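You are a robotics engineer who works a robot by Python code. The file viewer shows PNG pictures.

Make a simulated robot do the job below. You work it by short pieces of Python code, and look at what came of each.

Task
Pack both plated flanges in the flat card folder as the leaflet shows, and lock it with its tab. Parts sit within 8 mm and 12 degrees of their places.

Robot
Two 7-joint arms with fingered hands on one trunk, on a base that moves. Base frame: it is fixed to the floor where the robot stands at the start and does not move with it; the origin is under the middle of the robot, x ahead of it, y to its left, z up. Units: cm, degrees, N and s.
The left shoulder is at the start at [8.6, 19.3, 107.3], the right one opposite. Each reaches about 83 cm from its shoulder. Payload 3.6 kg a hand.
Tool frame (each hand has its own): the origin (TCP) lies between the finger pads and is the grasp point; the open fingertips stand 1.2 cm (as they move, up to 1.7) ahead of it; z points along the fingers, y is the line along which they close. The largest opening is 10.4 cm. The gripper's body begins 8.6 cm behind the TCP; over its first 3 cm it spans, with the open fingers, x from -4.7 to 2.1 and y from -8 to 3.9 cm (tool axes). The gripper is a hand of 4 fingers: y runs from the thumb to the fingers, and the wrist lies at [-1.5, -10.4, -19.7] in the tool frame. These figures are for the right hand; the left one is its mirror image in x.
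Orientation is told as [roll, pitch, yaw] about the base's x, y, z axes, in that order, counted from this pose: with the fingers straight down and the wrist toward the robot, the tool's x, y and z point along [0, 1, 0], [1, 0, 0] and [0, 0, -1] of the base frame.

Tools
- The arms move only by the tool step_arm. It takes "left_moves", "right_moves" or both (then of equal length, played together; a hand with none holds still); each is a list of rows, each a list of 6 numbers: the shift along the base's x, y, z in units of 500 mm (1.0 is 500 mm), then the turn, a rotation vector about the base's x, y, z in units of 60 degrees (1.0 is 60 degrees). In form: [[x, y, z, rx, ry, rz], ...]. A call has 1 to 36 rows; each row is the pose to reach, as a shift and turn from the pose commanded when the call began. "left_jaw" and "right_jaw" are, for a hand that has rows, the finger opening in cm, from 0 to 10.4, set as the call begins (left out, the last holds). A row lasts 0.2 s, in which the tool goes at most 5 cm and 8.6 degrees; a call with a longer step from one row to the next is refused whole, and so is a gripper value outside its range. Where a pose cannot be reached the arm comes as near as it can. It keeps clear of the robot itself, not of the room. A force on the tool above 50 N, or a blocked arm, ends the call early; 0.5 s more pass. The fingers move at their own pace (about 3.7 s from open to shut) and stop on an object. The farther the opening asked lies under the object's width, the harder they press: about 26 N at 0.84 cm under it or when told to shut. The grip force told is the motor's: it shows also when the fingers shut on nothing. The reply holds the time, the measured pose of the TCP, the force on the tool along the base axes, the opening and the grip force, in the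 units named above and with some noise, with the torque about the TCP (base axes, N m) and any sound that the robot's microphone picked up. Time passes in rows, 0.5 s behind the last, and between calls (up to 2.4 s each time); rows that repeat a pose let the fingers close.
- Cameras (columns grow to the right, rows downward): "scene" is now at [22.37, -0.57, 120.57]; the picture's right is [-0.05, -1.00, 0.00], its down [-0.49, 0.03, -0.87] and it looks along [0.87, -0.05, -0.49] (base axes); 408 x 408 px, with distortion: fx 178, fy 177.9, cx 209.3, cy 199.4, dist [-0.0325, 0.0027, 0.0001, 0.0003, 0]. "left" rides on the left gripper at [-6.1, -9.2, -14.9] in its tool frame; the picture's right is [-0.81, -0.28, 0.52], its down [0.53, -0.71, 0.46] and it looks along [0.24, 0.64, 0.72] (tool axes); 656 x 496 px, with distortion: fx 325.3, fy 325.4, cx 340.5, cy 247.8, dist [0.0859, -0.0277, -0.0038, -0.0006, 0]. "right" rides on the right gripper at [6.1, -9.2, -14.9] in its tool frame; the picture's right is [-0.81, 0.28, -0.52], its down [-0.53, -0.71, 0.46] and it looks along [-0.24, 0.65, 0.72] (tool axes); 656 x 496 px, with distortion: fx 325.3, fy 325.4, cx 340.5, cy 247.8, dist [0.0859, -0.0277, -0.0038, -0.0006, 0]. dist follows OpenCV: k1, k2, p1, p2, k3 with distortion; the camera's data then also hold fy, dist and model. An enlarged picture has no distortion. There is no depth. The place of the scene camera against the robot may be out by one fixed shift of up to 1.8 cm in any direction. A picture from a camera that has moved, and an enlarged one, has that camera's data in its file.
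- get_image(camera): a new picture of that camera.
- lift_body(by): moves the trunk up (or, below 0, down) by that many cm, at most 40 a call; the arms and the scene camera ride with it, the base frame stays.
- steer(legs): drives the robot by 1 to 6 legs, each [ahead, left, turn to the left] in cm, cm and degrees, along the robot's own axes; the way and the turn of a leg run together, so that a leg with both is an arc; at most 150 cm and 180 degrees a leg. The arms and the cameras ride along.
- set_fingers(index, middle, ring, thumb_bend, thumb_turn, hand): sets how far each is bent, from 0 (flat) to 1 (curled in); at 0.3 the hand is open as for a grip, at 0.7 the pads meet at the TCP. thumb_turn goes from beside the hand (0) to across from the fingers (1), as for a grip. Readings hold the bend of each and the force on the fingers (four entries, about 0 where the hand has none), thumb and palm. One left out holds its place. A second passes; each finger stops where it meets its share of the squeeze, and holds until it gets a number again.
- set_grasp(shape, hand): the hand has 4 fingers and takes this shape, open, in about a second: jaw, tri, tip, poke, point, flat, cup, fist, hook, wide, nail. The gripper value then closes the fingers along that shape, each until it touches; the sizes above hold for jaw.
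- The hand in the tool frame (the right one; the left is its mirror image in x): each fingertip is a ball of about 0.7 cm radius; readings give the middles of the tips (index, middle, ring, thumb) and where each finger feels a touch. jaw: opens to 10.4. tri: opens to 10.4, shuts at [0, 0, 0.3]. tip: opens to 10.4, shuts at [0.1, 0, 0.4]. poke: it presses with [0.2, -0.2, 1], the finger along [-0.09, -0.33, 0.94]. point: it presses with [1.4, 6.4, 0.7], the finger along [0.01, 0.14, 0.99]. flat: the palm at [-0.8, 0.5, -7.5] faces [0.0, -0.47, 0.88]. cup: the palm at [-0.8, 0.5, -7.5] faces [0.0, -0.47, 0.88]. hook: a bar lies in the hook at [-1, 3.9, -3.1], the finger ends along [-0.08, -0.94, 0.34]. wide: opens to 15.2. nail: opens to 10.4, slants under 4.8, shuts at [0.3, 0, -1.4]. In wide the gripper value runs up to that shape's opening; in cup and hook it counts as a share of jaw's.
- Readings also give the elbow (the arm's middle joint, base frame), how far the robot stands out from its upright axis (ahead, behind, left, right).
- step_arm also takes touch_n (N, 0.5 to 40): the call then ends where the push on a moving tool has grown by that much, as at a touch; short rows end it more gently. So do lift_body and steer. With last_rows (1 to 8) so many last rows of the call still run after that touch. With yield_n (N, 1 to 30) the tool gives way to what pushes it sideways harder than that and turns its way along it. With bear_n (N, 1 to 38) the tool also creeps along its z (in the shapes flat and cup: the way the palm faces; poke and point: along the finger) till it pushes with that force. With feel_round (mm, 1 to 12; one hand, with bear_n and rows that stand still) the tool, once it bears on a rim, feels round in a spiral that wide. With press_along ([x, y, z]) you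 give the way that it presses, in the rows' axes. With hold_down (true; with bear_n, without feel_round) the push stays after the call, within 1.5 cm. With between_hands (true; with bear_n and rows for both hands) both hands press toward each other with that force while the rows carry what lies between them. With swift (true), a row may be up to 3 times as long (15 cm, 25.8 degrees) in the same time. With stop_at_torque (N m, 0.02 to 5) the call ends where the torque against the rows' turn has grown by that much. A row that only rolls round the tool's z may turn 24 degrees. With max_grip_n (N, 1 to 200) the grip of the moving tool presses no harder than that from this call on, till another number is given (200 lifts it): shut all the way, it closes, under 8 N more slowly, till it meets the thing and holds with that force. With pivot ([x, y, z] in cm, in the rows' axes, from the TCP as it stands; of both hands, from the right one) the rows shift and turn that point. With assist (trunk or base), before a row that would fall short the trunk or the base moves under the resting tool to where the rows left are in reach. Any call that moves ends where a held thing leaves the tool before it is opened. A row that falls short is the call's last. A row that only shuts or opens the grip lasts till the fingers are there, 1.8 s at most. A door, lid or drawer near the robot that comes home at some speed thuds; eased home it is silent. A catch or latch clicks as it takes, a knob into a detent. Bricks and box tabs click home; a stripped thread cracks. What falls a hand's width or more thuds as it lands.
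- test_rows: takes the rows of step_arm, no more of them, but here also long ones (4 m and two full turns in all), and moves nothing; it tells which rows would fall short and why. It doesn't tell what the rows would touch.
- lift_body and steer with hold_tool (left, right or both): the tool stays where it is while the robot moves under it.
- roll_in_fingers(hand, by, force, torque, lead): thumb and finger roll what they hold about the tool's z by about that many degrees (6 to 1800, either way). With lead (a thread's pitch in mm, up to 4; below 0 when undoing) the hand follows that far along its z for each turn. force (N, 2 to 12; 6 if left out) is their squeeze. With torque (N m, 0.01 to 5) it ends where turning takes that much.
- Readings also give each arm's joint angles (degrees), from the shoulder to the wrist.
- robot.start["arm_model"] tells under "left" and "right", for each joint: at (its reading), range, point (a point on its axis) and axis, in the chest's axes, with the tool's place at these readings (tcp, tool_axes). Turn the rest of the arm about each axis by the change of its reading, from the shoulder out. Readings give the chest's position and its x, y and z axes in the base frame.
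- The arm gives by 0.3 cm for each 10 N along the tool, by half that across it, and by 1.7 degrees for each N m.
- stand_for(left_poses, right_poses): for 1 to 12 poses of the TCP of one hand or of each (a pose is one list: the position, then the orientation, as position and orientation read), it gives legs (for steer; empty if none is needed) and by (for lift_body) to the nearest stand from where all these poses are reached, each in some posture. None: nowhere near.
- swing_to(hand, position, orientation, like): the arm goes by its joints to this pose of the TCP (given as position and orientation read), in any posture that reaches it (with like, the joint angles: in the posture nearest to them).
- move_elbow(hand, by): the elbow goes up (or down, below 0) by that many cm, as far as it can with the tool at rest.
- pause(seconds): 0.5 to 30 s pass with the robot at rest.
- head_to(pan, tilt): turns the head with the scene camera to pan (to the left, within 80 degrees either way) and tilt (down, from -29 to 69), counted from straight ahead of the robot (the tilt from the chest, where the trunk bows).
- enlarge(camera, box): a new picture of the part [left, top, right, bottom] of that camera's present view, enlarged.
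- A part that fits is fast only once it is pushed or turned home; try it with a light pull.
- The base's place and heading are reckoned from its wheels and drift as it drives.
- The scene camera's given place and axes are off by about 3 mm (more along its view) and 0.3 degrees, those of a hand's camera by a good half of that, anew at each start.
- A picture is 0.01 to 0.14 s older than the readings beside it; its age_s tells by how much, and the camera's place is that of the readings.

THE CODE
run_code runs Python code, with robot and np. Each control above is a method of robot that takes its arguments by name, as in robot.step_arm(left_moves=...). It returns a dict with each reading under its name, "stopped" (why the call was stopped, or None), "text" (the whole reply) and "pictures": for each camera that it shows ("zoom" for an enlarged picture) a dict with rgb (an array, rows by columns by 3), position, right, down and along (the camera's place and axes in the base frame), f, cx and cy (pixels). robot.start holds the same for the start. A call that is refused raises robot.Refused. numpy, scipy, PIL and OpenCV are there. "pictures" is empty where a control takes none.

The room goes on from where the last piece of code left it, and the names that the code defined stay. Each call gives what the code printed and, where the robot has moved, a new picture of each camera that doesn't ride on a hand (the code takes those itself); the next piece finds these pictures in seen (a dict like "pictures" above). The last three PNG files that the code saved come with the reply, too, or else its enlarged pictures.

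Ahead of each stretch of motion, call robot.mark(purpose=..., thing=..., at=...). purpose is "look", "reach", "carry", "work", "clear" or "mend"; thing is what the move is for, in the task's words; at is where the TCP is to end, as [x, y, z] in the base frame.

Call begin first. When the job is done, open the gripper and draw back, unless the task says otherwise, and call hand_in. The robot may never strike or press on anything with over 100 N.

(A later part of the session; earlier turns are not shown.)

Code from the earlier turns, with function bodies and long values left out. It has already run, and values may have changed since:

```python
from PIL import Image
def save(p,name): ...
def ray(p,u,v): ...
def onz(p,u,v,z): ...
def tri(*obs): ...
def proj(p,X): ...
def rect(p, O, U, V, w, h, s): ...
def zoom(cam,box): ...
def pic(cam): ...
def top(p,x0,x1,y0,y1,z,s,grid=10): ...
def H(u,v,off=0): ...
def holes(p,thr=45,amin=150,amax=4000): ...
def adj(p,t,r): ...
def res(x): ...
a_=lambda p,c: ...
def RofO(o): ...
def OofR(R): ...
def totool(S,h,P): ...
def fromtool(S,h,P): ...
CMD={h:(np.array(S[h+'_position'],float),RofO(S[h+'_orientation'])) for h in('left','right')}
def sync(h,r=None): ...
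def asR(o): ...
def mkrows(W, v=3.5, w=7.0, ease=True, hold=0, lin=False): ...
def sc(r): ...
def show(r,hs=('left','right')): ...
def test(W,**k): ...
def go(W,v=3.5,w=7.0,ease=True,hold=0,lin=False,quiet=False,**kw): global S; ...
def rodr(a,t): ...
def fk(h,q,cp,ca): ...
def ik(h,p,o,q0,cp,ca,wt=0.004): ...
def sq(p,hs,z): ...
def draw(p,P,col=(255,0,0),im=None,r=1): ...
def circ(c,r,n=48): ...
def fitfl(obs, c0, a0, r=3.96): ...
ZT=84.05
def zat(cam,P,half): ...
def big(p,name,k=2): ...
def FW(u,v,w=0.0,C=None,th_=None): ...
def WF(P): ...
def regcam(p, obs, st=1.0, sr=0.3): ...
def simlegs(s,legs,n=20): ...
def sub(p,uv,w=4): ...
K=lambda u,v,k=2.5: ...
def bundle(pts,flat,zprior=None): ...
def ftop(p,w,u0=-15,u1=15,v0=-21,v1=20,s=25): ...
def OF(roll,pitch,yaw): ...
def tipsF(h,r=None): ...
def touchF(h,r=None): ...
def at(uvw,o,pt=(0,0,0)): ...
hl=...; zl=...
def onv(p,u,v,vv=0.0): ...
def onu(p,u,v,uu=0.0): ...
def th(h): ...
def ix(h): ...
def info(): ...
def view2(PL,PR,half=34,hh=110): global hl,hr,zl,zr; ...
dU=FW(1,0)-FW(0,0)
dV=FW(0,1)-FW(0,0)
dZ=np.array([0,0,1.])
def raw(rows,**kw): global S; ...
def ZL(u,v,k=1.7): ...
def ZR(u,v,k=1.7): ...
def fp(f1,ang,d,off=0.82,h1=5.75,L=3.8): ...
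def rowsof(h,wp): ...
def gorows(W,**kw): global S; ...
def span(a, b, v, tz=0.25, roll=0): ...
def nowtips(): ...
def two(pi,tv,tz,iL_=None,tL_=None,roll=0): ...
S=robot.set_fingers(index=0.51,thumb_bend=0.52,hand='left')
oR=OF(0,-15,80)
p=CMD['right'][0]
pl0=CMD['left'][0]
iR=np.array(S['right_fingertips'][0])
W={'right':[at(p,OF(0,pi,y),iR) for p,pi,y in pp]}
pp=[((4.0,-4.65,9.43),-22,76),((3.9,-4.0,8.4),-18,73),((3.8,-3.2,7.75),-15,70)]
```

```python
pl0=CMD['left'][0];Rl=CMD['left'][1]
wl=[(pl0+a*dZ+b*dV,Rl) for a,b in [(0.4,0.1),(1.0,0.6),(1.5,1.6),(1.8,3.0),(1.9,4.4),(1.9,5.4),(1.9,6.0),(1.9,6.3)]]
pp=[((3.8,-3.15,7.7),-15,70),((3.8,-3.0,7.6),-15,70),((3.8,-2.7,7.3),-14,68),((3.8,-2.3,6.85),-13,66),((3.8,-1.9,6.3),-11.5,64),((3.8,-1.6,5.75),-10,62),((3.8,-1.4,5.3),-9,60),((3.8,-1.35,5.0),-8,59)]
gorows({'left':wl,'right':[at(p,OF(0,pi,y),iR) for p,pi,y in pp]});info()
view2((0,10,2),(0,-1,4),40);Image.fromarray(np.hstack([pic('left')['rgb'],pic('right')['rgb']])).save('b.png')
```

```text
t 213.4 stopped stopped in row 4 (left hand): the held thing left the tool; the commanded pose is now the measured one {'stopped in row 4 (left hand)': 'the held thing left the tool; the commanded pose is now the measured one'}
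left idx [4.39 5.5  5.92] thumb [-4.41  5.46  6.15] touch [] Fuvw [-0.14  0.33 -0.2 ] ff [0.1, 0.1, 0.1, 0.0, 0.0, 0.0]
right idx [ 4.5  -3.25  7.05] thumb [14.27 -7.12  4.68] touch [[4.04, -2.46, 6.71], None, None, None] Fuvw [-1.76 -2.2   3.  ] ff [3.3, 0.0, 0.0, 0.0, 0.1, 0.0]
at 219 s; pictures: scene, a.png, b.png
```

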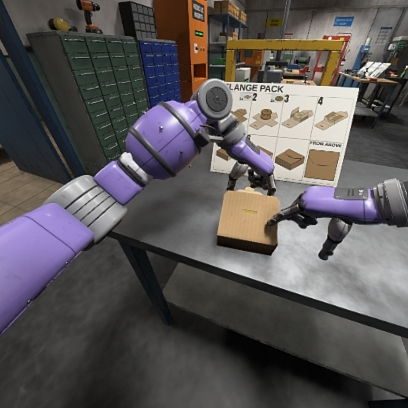

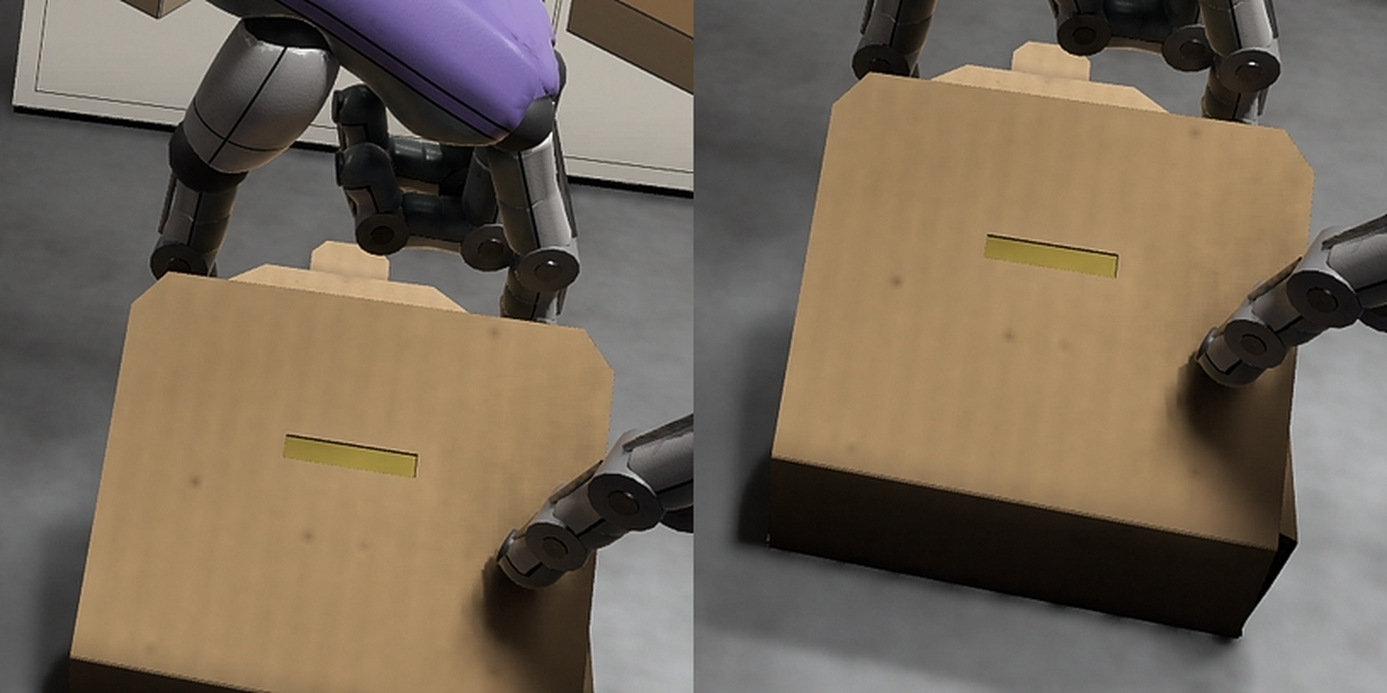

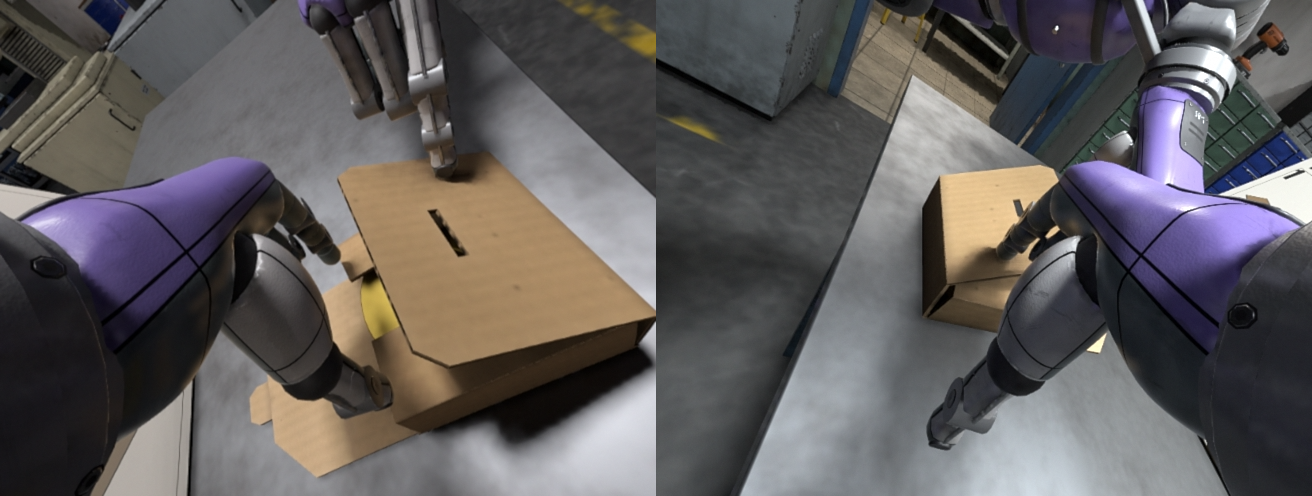

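```python
print(WF(onz(*ZL(325,241),ZT+.32)),WF(onz(*ZL(378,245),ZT+.32)),WF(onz(*ZL(269,264),ZT+.32)),WF(onz(*ZL(433,287),ZT+.32)),WF(onz(*ZL(12,112),ZT)),WF(onz(*ZL(690,197),ZT)))
iL=np.array([-0.2,2.66,-1.38])
wl=[at((0,8.5,6.3),OF(0,1,-84)),at((0,11,6),OF(0,3,-70)),at((-0.3,13.5,5),OF(0,6,-48)),at((-0.2,19.3,3.2),OF(0,10,-15),iL)]
pp=[((3.5,-2.4,7.0),-13,67),((3.4,-1.8,6.2),-11.5,65),((3.3,-1.4,5.4),-10,63),((3.3,-1.25,4.85),-9,62)]
W={'left':wl,'right':[at(p,OF(0,pi,y),iR) for p,pi,y in pp]}
robot.mark(purpose='reach',thing='tab of the card folder',at=list(at((0,18.7,0.8),OF(0,10,-15),iL)[0]))
if test(W,v=2):
    go(W,v=2,left_jaw=4.0,quiet=True);print(S['stopped']);info();show(S)
view2((0,16,2),(0,-1,4),40);Image.fromarray(np.hstack([pic('left')['rgb'],pic('right')['rgb']])).save('b.png')
```

```text
[-0.83 17.97  0.32] [ 1.1  18.14  0.32] [-2.74 16.09  0.32] [ 3.1  15.99  0.32] [-14.18  24.87   0.  ] [12.91 24.44  0.  ]
16 rows: every row is in reach
left fingertips at the last pose, as now bent (base frame): [[84.3, -5.3, 85.3], [83.1, -9.1, 91.2], [81.5, -9.1, 92.1], [83.7, -13.9, 86.9]]
right fingertips at the last pose, as now bent (base frame): [[92.5, -26.4, 88.6], [98.6, -27.2, 92.9], [99.5, -25.8, 93.6], [103.0, -29.5, 87.3]]
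None
left idx [-0.4  19.39  3.42] thumb [-1.75 14.15  4.47] touch [] Fuvw [ 0.2  -0.04  0.8 ] ff [0.1, 0.0, 0.1, 0.0, 0.0, 0.1]
right idx [ 4.07 -1.53  4.6 ] thumb [13.56 -6.57  3.34] touch [[3.96, -1.49, 4.2], None, None, None] Fuvw [-0.25 -0.77  3.9 ] ff [3.6, 0.0, 0.1, 0.0, 0.1, 0.0]
t 223.4 stopped: None []
left pos [83.9, -9.64, 86.54] ori [-0.3, 9.9, 86.3] F [0.2, 0.0, 0.8] T [0.01, 0.02, 0.0] w 4.06 g 0.1 ff [0.1, 0.0, 0.1, 0.0, 0.0, 0.1]
   tips [[-0.08, 2.78, -1.43], [0.87, -0.4, -4.67], [2.53, -0.64, -5.59], [-0.12, -2.74, -1.53]] bend [0.64, 0.93, 0.95, 0.43, 1.0]
   q [107.4, 6.2, -53.1, 58.3, 44.7, -83.7, 24.4] elbow [70.39, -42.02, 100.04]
    left joints allow a turn about the tool's z of [40.0, -60.0]
right pos [97.26, -27.72, 88.46] ori [0.1, -9.2, 162.7] F [-0.1, -0.8, 3.9] T [0.06, 0.16, 0.01] w 9.08 g 0.0 ff [3.6, 0.0, 0.1, 0.0, 0.1, 0.0]
   tips [[0.06, 4.83, 0.59], [-0.92, -0.4, -4.73], [-2.46, -0.73, -5.5], [-0.03, -5.97, 0.12]] bend [0.37, 0.93, 0.95, 0.34, 0.97]
   q [80.5, 49.5, -38.5, 122.9, 77.2, -70.2, -3.6] elbow [134.17, -42.22, 94.03]
    right_touch [[0.08, 4.88, 1.0], None, None, None]
    right joints allow a turn about the tool's z of [150.0, -180.0]
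at 229 s; pictures: scene, a.png, b.png
```

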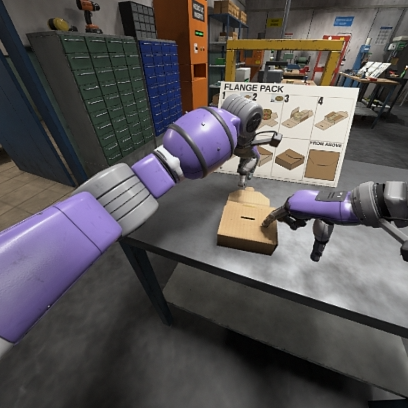

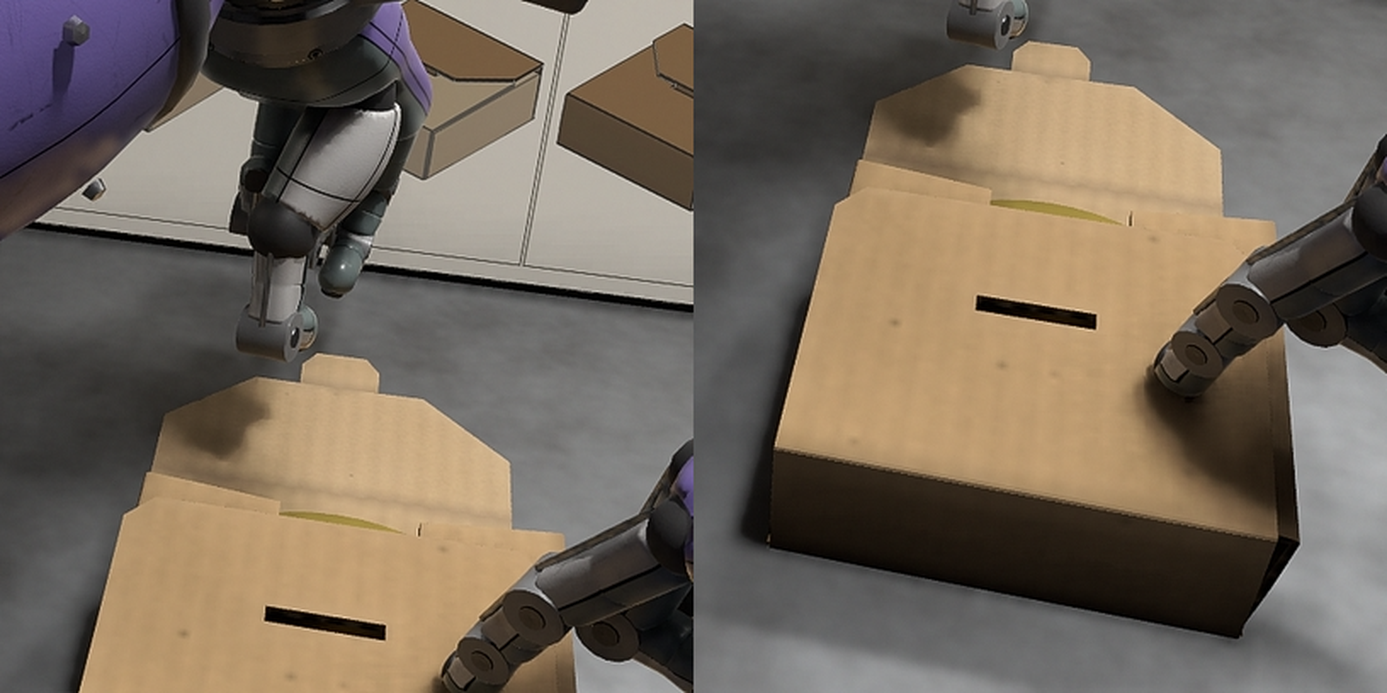

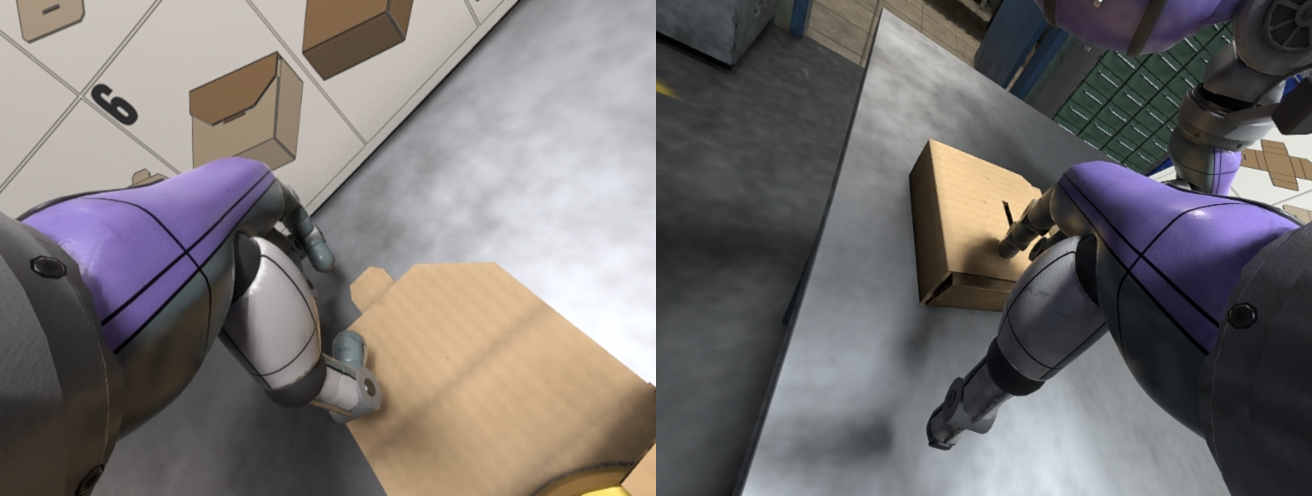

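```python
iL=ix('left');oL=OF(0,10,-15)
go({'left':[at((0.25,19.2,1.15),oL,iL)]},v=0.8,quiet=True,max_grip_n=200);info()
robot.mark(purpose='work',thing='tab of the card folder',at=list(at((0,15,1.5),oL,iL)[0]))
v0=tipsF('left')[0][1];dv=v0-18.45;print(dv)
raw({'left':[np.r_[-s*dv*dV,0,0,0] for s in [0,0,0,0.05,0.15,0.35,0.55,0.75,0.9,1]]},bear_n=2.5);info()
def viewT(P,hs=24,hh=70):
    global zl,hl
    zl=zat('scene',FW(*P),hs);hl=zat('left',FW(*P),hh)
    big(np.hstack([np.array(Image.fromarray(zl['rgb']).resize((502,502),Image.LANCZOS)),hl['rgb']]),'a.png',1.3)
viewT((0,17,1))
```

```text
left idx [ 0.23 19.2   1.3 ] thumb [-1.13 13.95  2.35] touch [] Fuvw [ 0.57 -0.21  0.  ] ff [0.1, 0.0, 0.0, 0.0, 0.1, 0.0]
right idx [ 3.94 -1.47  4.8 ] thumb [13.42 -6.7   3.41] touch [[3.78, -1.4, 4.33], None, None, None] Fuvw [-0.41  1.    2.9 ] ff [3.5, 0.0, 0.0, 0.0, 0.0, 0.0]
0.7488905527533909
t 234.9 stopped None {}
left idx [ 0.27 18.89  0.79] thumb [-1.13 13.37  2.03] touch [[0.49, 18.46, 0.2], None, None, None] Fuvw [1.62 9.77 2.  ] ff [9.6, 0.1, 0.0, 0.0, 0.0, 0.0]
right idx [ 3.99 -1.59  4.81] thumb [13.43 -6.65  3.39] touch [[3.64, -1.46, 4.23], None, None, None] Fuvw [-1.    0.61  3.6 ] ff [4.2, 0.0, 0.0, 0.0, 0.0, 0.1]
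at 237 s; pictures: scene, a.png
```

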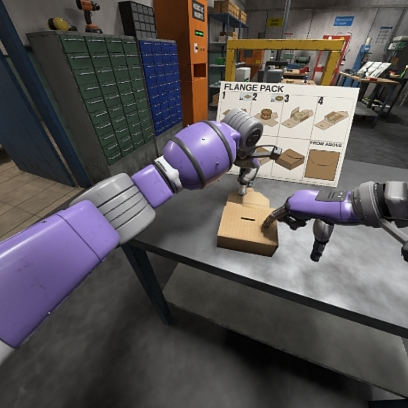

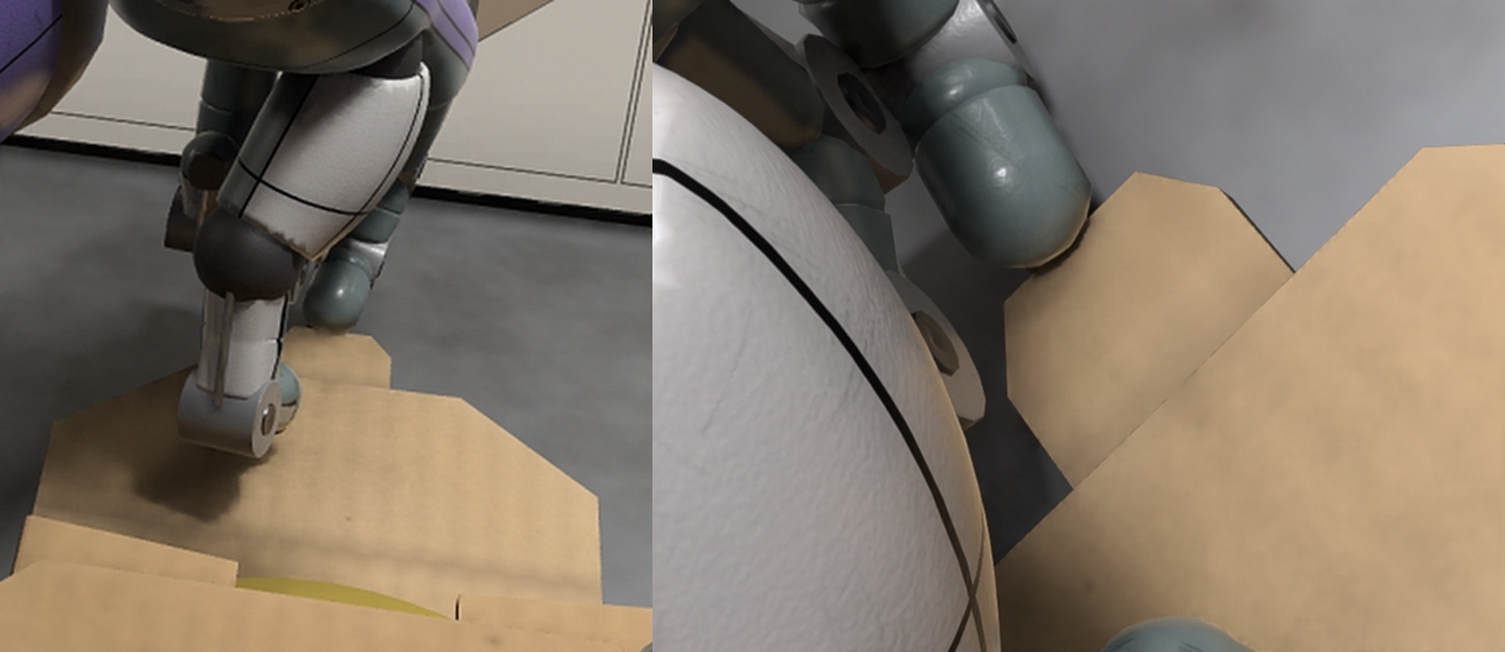

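```python
an=np.radians([7,16,27,39,51,63,75])
raw({'left':[np.r_[-1.55*(1-np.cos(a))*dV+1.55*np.sin(a)*dZ,0,0,0] for a in an]});info()
viewT((0,16.5,1.5))
```

```text
t 240.8 stopped None {}
left idx [ 0.42 16.55  2.32] thumb [-0.98 11.8   3.2 ] touch [] Fuvw [-0.1   0.02  0.3 ] ff [0.1, 0.1, 0.1, 0.0, 0.0, 0.0]
right idx [ 3.95 -1.56  4.77] thumb [13.42 -6.84  3.32] touch [[3.73, -1.68, 4.16], None, None, None] Fuvw [ 0.38 -2.72  3.5 ] ff [3.9, 0.0, 0.0, 0.0, 0.0, 0.0]
at 243 s; pictures: scene, a.png
```

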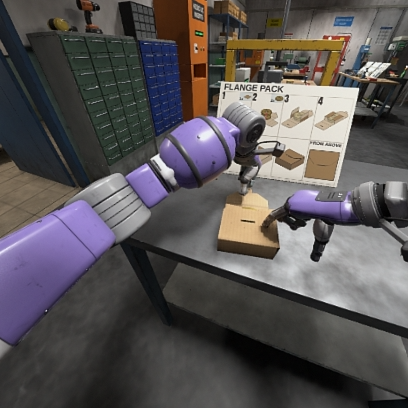

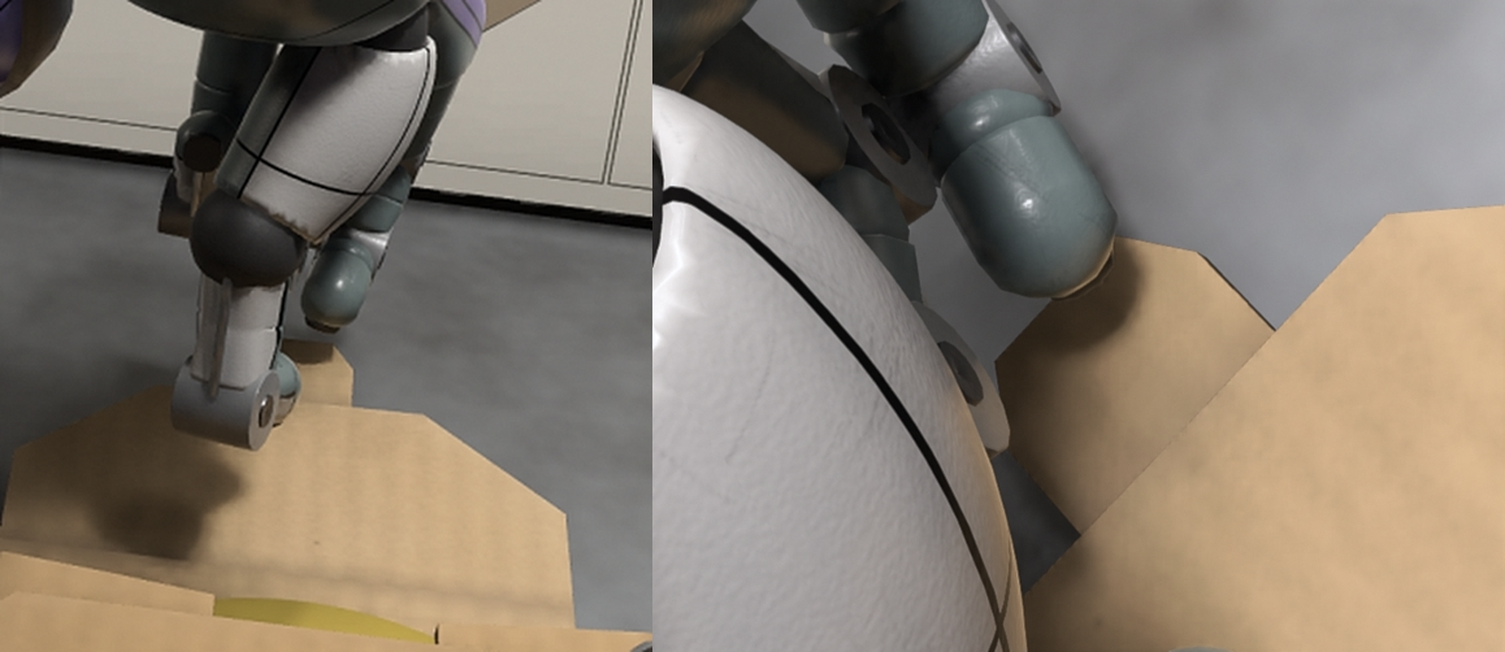

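```python
def TS(u,v): return (a_(zl,'s'),)+K(u,v,1.3*502/408)
def TL(u,v): return (hl,)+K(u-502*1.3,v,1.3)
def t2(*o): P,e=tri(*o);return WF(P),e
print('lid corner',t2(TS(423,414),TL(1388,214)),'tab root',t2(TS(352,406),TL(1275,330)),'tab sh',t2(TS(353,369),TL(1197,251)),'tab tip',t2(TS(335,345),TL(1112,236)))
print(nowtips())
zq=zat('scene',FW(0,3,3),40);big(zq,'b.png',2.2)
Image.fromarray(np.hstack([pic('left')['rgb'],zat('right',FW(2,-2,3),100)['rgb'][:496]])).save('c.png')
```

```text
lid corner (array([ 2.72, 15.98, -0.35]), [0.11, 0.11]) tab root (array([ 1.1 , 15.98, -0.39]), [0.08, 0.08]) tab sh (array([ 1.05, 17.21, -0.25]), [0.08, 0.08]) tab tip (array([ 0.54, 18.03, -0.19]), [0.02, 0.02])
[array([[ 0.3 , 17.08,  2.15],
       [-1.34, 14.96,  5.95],
       [-2.91, 15.27,  6.85],
       [-1.13, 11.86,  3.25]]), array([[ 4.08, -1.5 ,  4.45],
       [ 9.79, -3.54,  8.85],
       [10.95, -2.34,  9.55],
       [13.55, -6.73,  3.25]])]
at 248 s; pictures: scene, b.png, c.png
```

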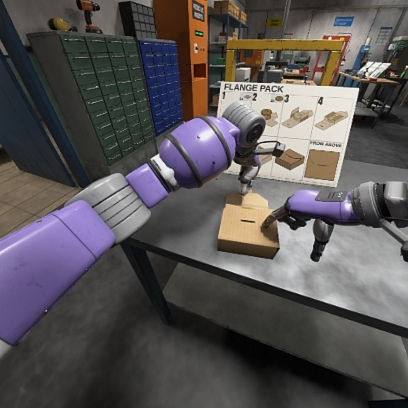

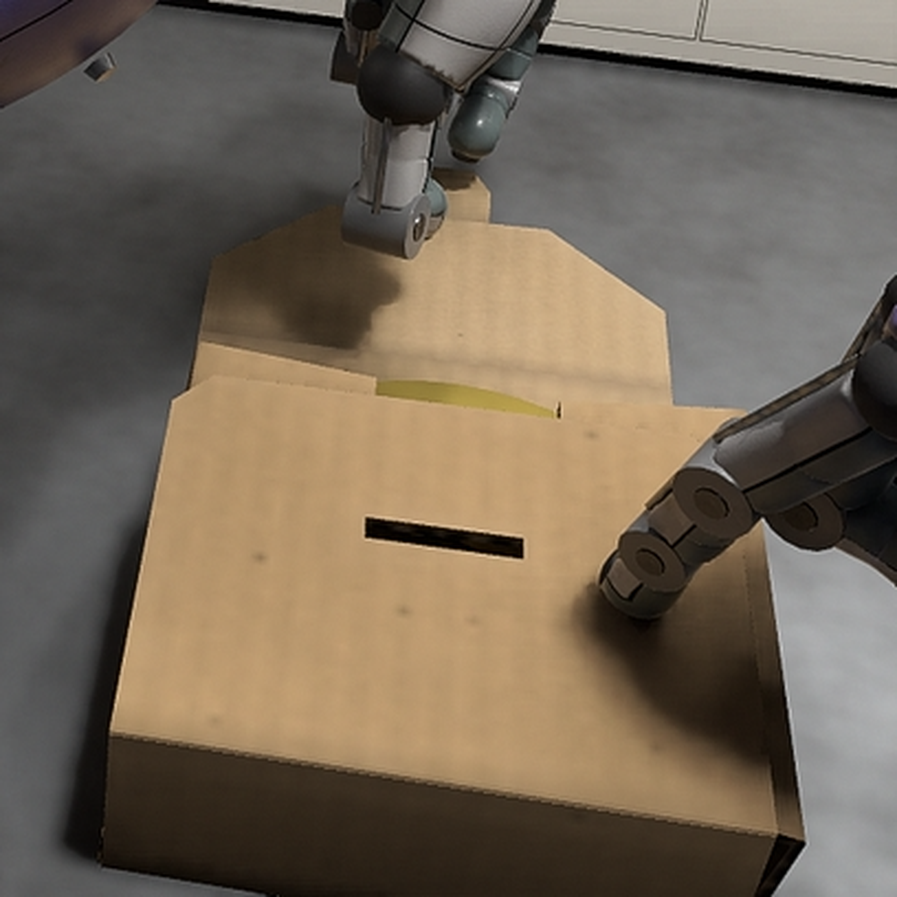

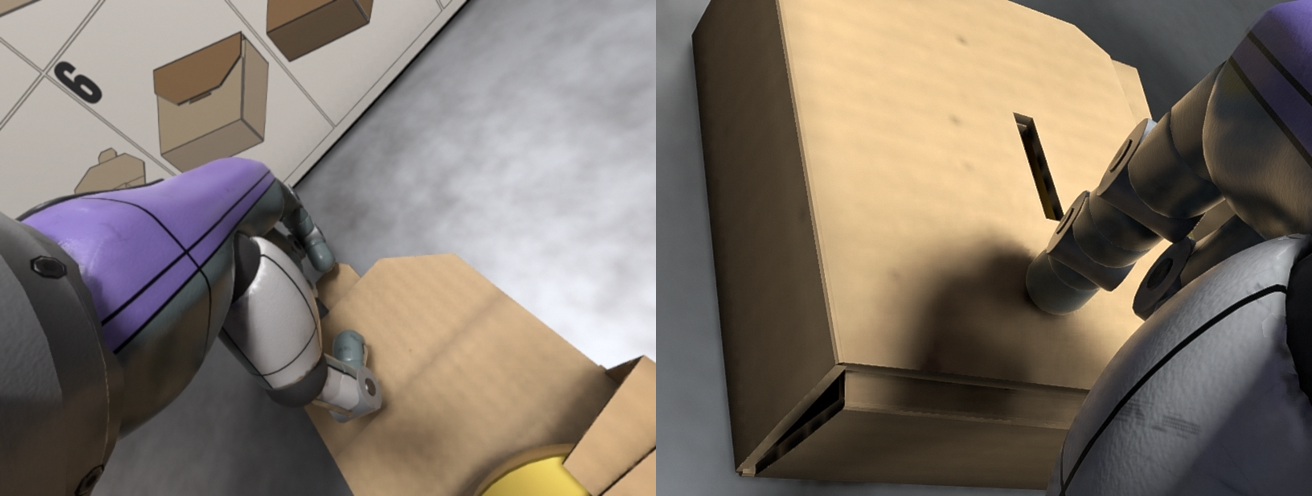

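```python
print(WF(onz(*TS(423,414),ZT+.32)),WF(onz(*TL(1388,214),ZT+.32)),WF(onz(*TL(1112,236),ZT+.52)))
iL=np.array([-0.1,2.75,-1.4]);oL=OF(0,11,-15);sync('left')
robot.mark(purpose='mend',thing='tab of the card folder',at=list(at((-0.3,15,1.5),oL,iL)[0]))
go({'left':[at((0,18.5,1.9),oL,iL),at((-0.2,18.7,0.85),oL,iL)]},v=0.7,quiet=True);info()
go({'left':[at((-0.2,17.4,0.72),oL,iL)]},v=0.12,ease=False,touch_n=3.5,quiet=True);print(S['stopped']);info()
viewT((0,16.5,1))
```

```text
[ 2.51 15.13  0.32] [ 2.86 15.59  0.32] [ 0.68 17.57  0.52]
left idx [-0.27 18.84  0.92] thumb [-1.69 13.69  2.11] touch [] Fuvw [ 0.84  0.65 -0.4 ] ff [0.0, 0.0, 0.0, 0.1, 0.0, 0.1]
right idx [ 3.99 -1.41  4.76] thumb [13.58 -6.63  3.34] touch [[3.91, -1.34, 4.2], None, None, None] Fuvw [ 0.32 -2.    3.5 ] ff [3.9, 0.0, 0.0, 0.0, 0.0, 0.0]
stopped in row 11 (left hand): the force on the tool changed by as much as was asked; the commanded pose now lies on the row's line, as far along as the tool got
left idx [-0.25 17.82  0.87] thumb [-1.72 12.61  2.04] touch [[-0.29, 17.39, 0.5], None, None, None] Fuvw [1.5  3.99 0.4 ] ff [3.8, 0.0, 0.1, 0.0, 0.0, 0.0]
right idx [ 4.1  -1.47  4.83] thumb [13.46 -6.64  3.42] touch [[3.99, -1.52, 4.31], None, None, None] Fuvw [-0.85  0.88  1.5 ] ff [2.3, 0.1, 0.0, 0.0, 0.1, 0.0]
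at 255 s; pictures: scene, a.png
```

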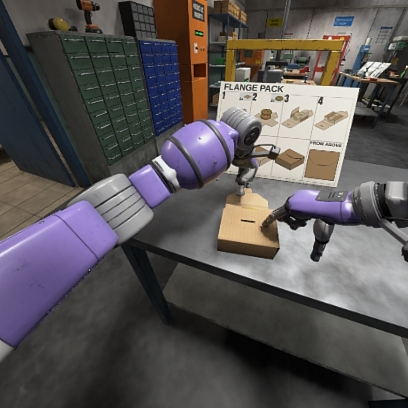

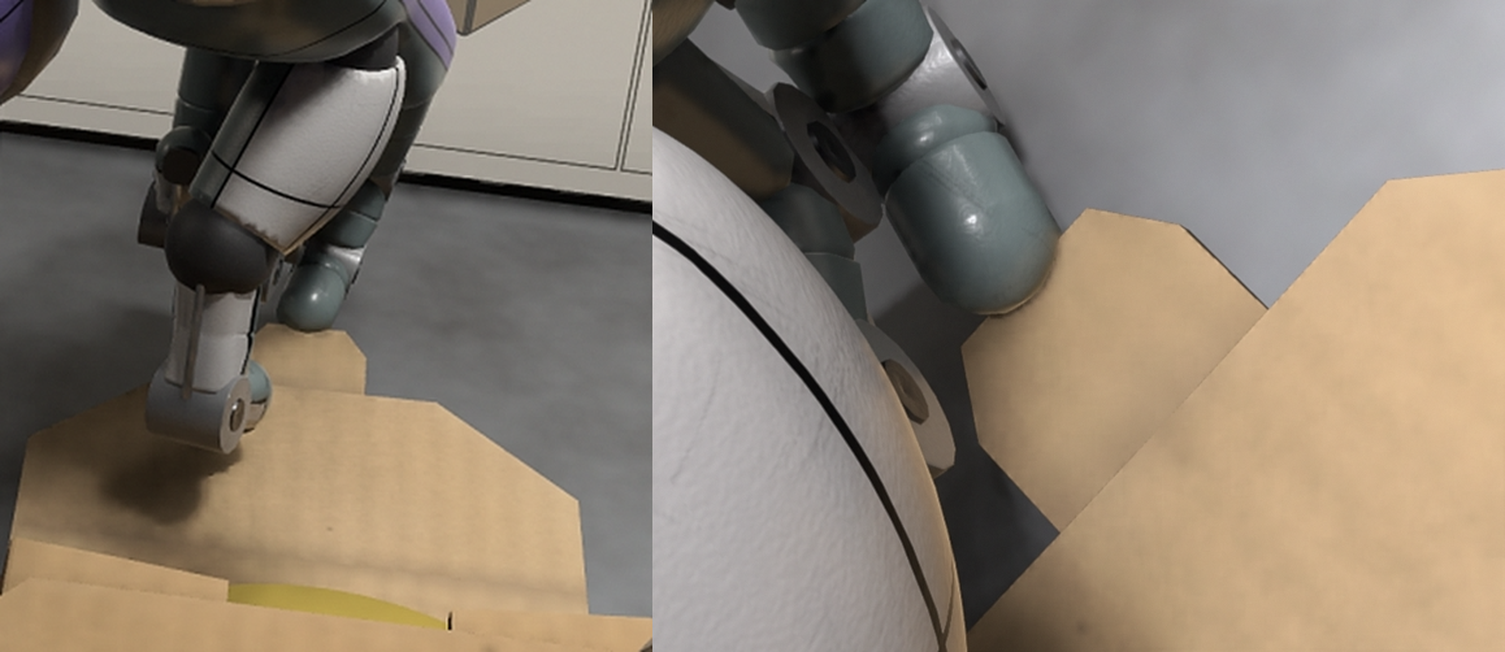

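```python
raw({'left':[np.r_[-a*dV+b*dZ,0,0,0] for a,b in [(0.05,0.2),(0.12,0.45),(0.22,0.7),(0.35,0.92)]]});info()
viewT((0,16.5,1.2))
```

```text
t 257.8 stopped None {}
left idx [-0.22 17.59  1.77] thumb [-1.68 12.38  2.93] touch [[-0.43, 17.09, 1.29], None, None, None] Fuvw [-1.38  3.84  0.9 ] ff [5.0, 0.0, 0.0, 0.0, 0.0, 0.0]
right idx [ 4.04 -1.41  4.8 ] thumb [13.43 -6.62  3.42] touch [[3.97, -1.46, 4.25], None, None, None] Fuvw [-2.18  0.33  2.6 ] ff [2.3, 0.0, 0.0, 0.0, 0.0, 0.1]
at 260 s; pictures: scene, a.png
```

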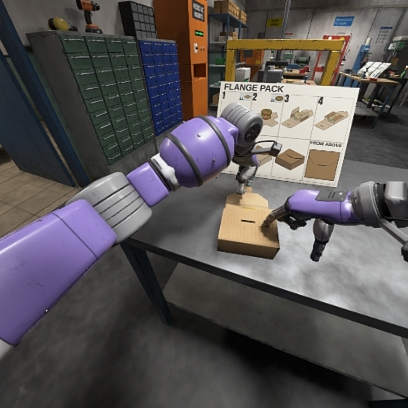

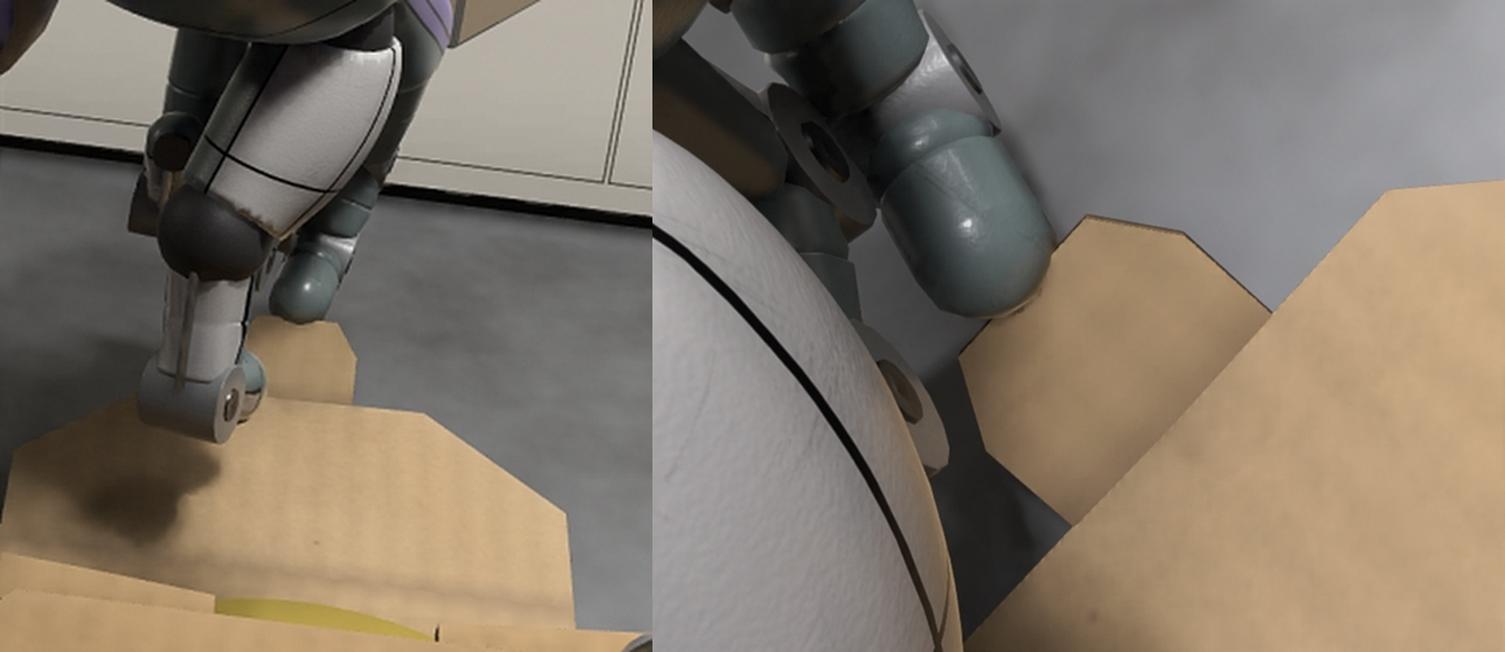

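```python
raw({'left':[np.r_[-a*dV+b*dZ,0,0,0] for a,b in [(0.32,0.25),(0.69,0.46),(1.12,0.63),(1.58,0.7),(2.03,0.66)]]});info()
viewT((0,15.5,1.5))
```

```text
t 263.3 stopped None {}
left idx [-0.18 15.25  2.46] thumb [-1.62 10.25  3.59] touch [[0.0, 14.71, 1.7], None, None, None] Fuvw [ 0.84  1.67 -0.2 ] ff [1.5, 0.0, 0.0, 0.0, 0.0, 0.0]
right idx [ 3.92 -1.41  4.92] thumb [13.49 -6.64  3.41] touch [[3.91, -1.38, 4.36], None, None, None] Fuvw [ 0.92 -0.49  1.9 ] ff [2.2, 0.0, 0.0, 0.0, 0.1, 0.0]
at 265 s; pictures: scene, a.png
```

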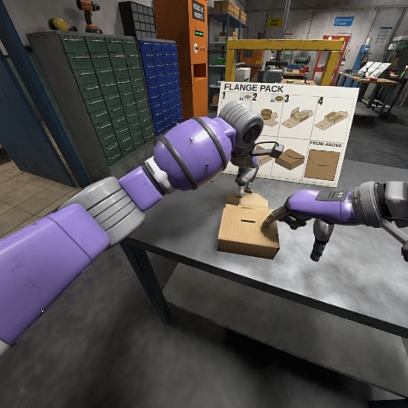

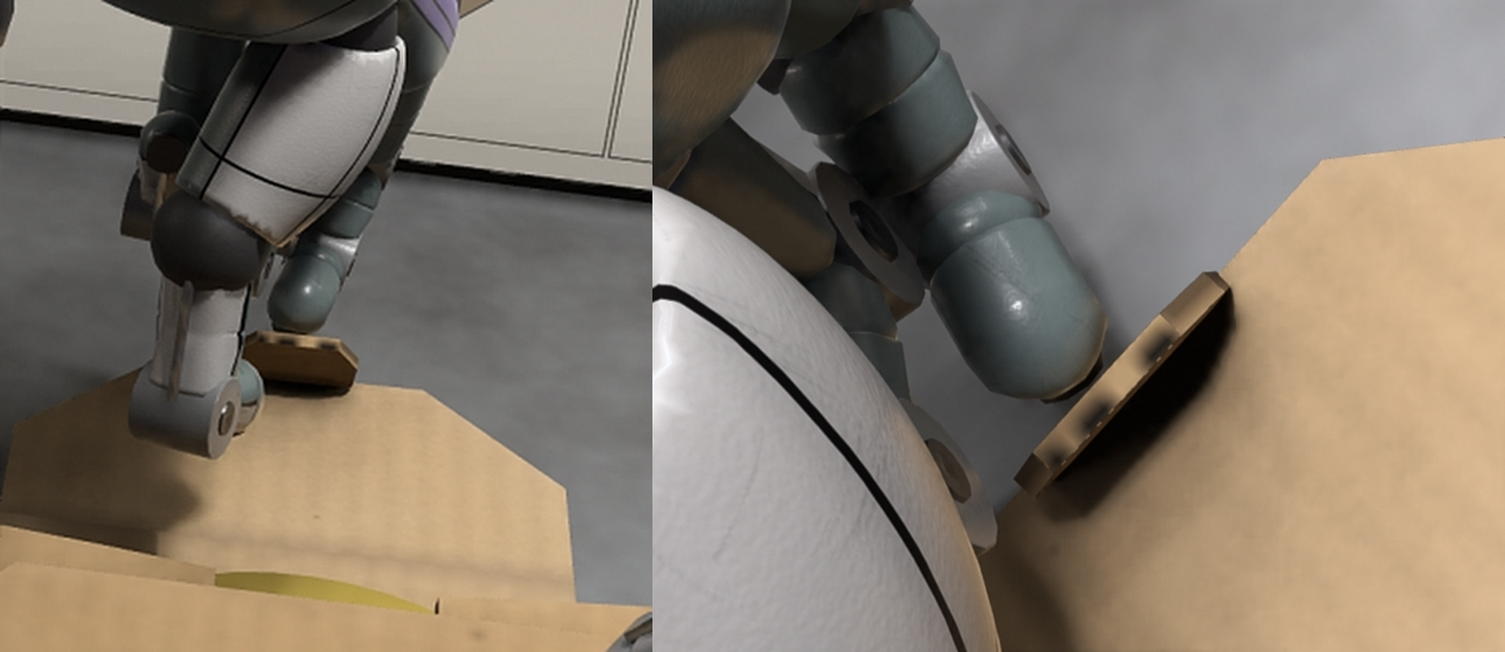

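```python
robot.mark(purpose='work',thing='tab of the card folder',at=list(at((-0.3,16.8,0.9),oL,iL)[0]))
raw({'left':[np.r_[-a*dV+b*dZ,0,0,0] for a,b in [(0.3,-0.2),(0.55,-0.45),(0.72,-0.72)]]},touch_n=5);info()
viewT((0,15,1.2));import shutil;shutil.copy('a.png','b.png')
go({'left':[at((-0.2,15.3,2.2),oL,iL),at((-0.2,16.5,2.1),oL,iL),at((-0.2,17.2,1.0),oL,iL)]},v=0.7,quiet=True);print(S['stopped']);info()
viewT((0,15.5,1.2))
```

```text
t 266.9 stopped None {}
left idx [-0.39 14.5   1.77] thumb [-1.75  9.32  2.9 ] touch [[-0.09, 13.83, 0.97], None, None, None] Fuvw [ 0.84 -0.37  1.4 ] ff [1.4, 0.0, 0.0, 0.0, 0.0, 0.0]
right idx [ 4.   -1.45  4.9 ] thumb [13.47 -6.66  3.42] touch [[4.02, -1.49, 4.39], None, None, None] Fuvw [-0.2   1.06  1.9 ] ff [1.8, 0.0, 0.0, 0.0, 0.1, 0.0]
None
left idx [-0.14 17.51  0.96] thumb [-1.51 12.24  2.16] touch [] Fuvw [0.41 1.04 0.3 ] ff [0.1, 0.0, 0.0, 0.0, 0.0, 0.0]
right idx [ 3.94 -1.44  4.85] thumb [13.49 -6.68  3.42] touch [[3.94, -1.47, 4.39], None, None, None] Fuvw [-0.02 -0.1   0.7 ] ff [1.8, 0.0, 0.0, 0.1, 0.0, 0.0]
at 273 s; pictures: scene, b.png, a.png
```

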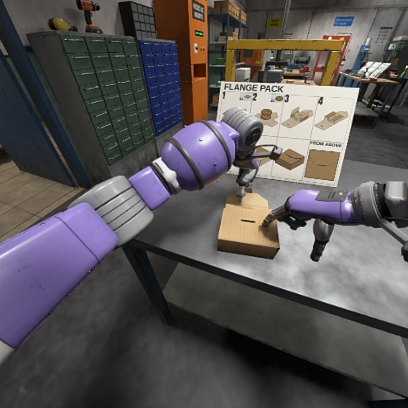

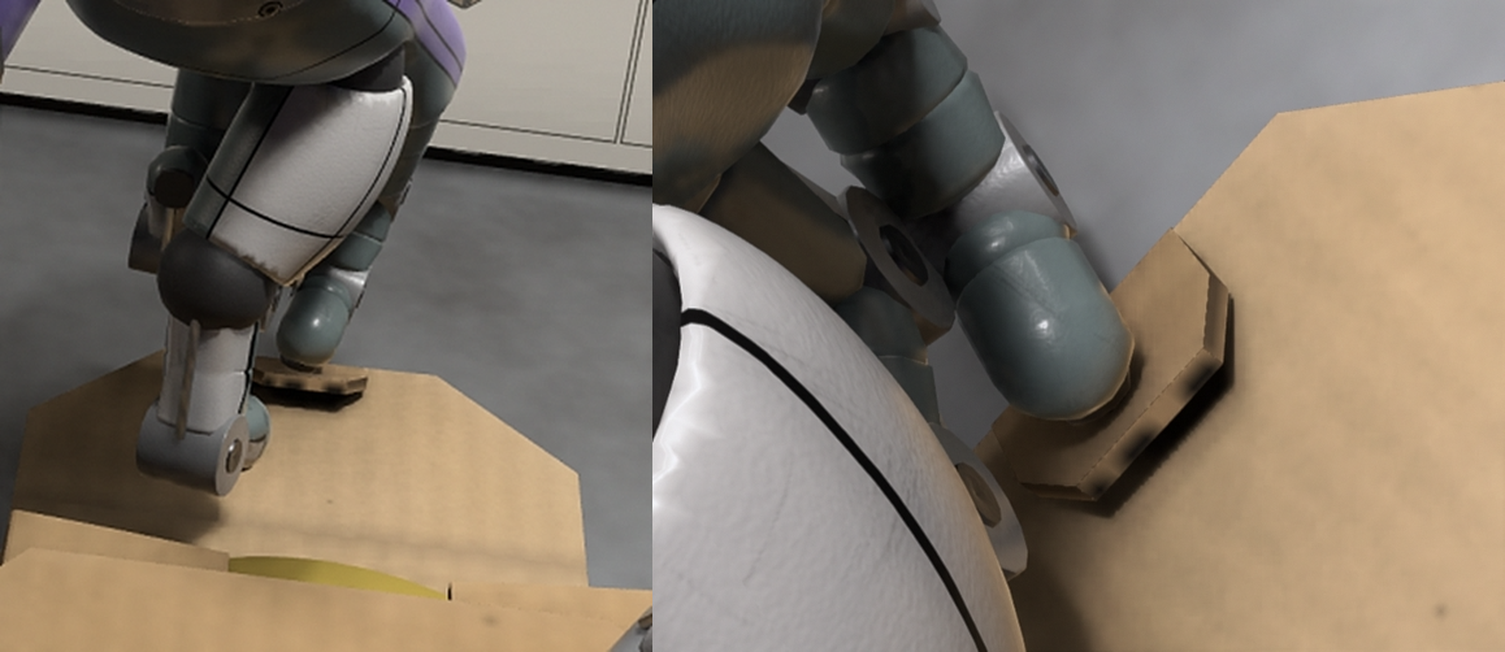

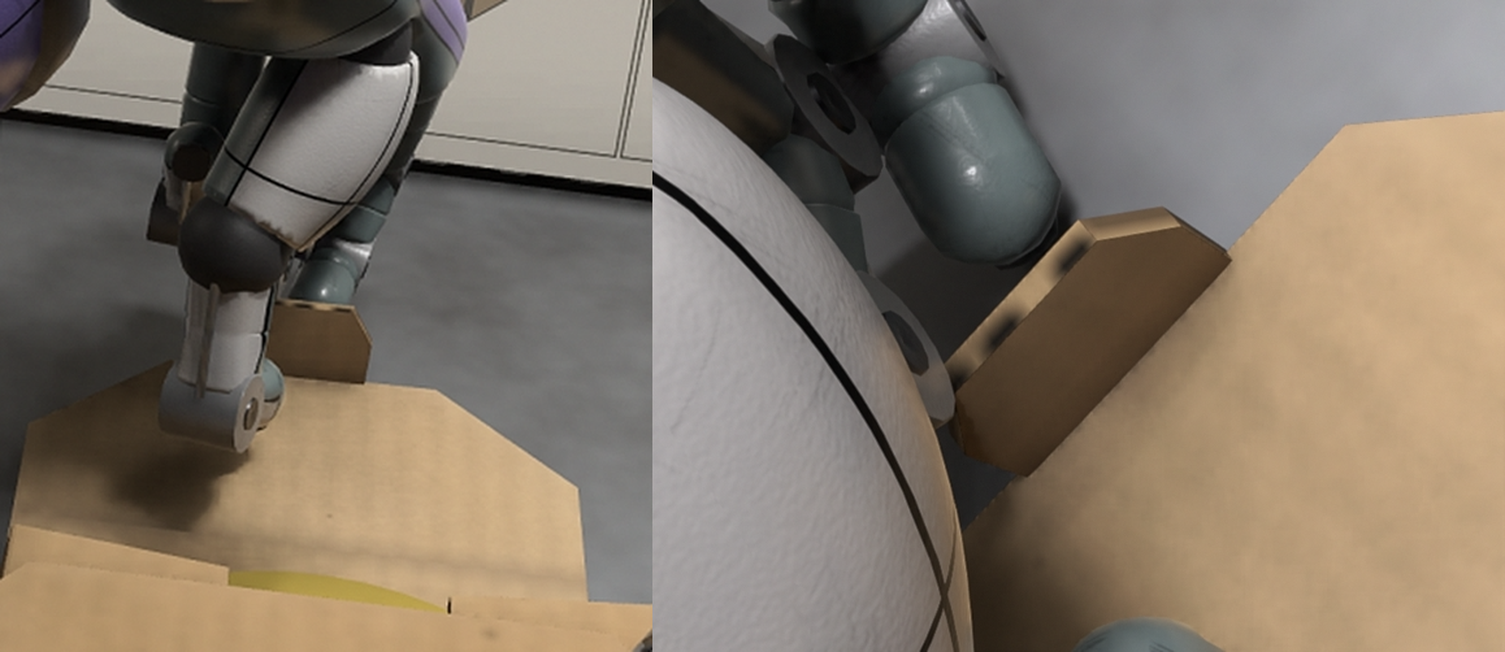

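```python
r0=WF(onz(*TL(1230,260),ZT+.32));r1=onu(*TL(1180,226),r0[0]-0.03);r2=onu(*TL(1097,241),r0[0]-0.58);print(r0,r1,r2)
for r in(r1,r2):print(np.degrees(np.arctan2(r[2]-r0[2],r[1]-r0[1])),np.linalg.norm((r-r0)[1:]))
print(WF(onz(*TL(1030,475),ZT+.32)),WF(onz(*TL(1345,126),ZT+.32)))
```

```text
[ 1.26 15.38  0.32] [ 1.23 15.58  1.07] [ 0.68 15.75  1.64]
74.55697714536909 0.7751268990545114
74.17819878368906 1.3726819142468267
[-1.47 15.29  0.32] [ 2.86 15.5   0.32]
at 273 s; pictures: none, as the robot has not moved
```

```python
for nm,root,tip in [('left',TL(1230,260),TL(1097,241)),('left2',TL(1030,475),TL(955,400)),('scene',TS(365,382),TS(355,307))]:
    r0=WF(onz(*root,ZT+.32))
    for L in (1.75,1.85,2.0):
        zs=np.linspace(1.3,2.5,200);P=np.array([WF(onz(*tip,ZT+z_)) for z_ in zs]);d=np.linalg.norm((P-r0)[:,1:],axis=1);i=np.argmin(abs(d-L));print(nm,L,r0,P[i],round(np.degrees(np.arctan2(P[i,2]-r0[2],P[i,1]-r0[1]))))
```

```text
left 1.75 [ 1.26 15.38  0.32] [ 0.75 15.5   2.07] 86
left 1.85 [ 1.26 15.38  0.32] [ 0.77 15.44  2.17] 88
left 2.0 [ 1.26 15.38  0.32] [ 0.8  15.36  2.32] 91
left2 1.75 [-1.47 15.29  0.32] [-1.07 15.41  2.07] 86
left2 1.85 [-1.47 15.29  0.32] [-1.04 15.36  2.17] 88
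left2 2.0 [-1.47 15.29  0.32] [-0.99 15.27  2.32] 91
scene 1.75 [ 0.92 14.98  0.32] [ 0.5  16.42  1.31] 35
scene 1.85 [ 0.92 14.98  0.32] [ 0.42 15.24  2.15] 82
scene 2.0 [ 0.92 14.98  0.32] [ 0.4  15.    2.32] 89
at 273 s; pictures: none, as the robot has not moved
```

```python
robot.mark(purpose='work',thing='tab lid of the card folder',at=list(FW(-3,2,5.5)))
go({'left':[at((-0.2,16.7,0.7),oL,iL),at((-0.2,15.6,0.66),oL,iL)]},v=0.16,ease=False,touch_n=4,quiet=True);print(S['stopped']);info()
an=np.radians([2.5,6,11,17,24,31])
raw({'left':[np.r_[-5.75*(1-np.cos(a))*dV+5.75*np.sin(a)*dZ,0,0,0] for a in an]});info()
viewT((0,14,2.5),30,110)
```

```text
stopped in row 11 (left hand): the force on the tool changed by as much as was asked; the commanded pose now lies on the row's line, as far along as the tool got
left idx [-0.11 16.13  0.68] thumb [-1.49 10.85  1.85] touch [[0.02, 15.77, 0.32], [-1.2, 14.83, 1.96], None, None] Fuvw [-0.2   2.08  1.6 ] ff [2.7, 0.7, 0.0, 0.1, 0.0, 0.0]
right idx [ 3.99 -1.42  4.9 ] thumb [13.46 -6.67  3.47] touch [[4.03, -1.38, 4.37], None, None, None] Fuvw [-0.27 -0.35  1.8 ] ff [1.7, 0.1, 0.0, 0.1, 0.0, 0.0]
t 278.4 stopped None {}
left idx [-0.15 15.38  3.41] thumb [-1.52  9.99  4.71] touch [[0.0, 14.92, 2.78], None, None, None] Fuvw [2.55 8.26 0.7 ] ff [7.8, 0.0, 0.0, 0.0, 0.0, 0.0]
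right idx [ 3.89 -1.51  4.78] thumb [13.47 -6.61  3.43] touch [[3.94, -1.46, 4.22], None, None, None] Fuvw [-0.18  0.14  2.1 ] ff [1.9, 0.0, 0.1, 0.0, 0.0, 0.0]
at 280 s; pictures: scene, a.png
```

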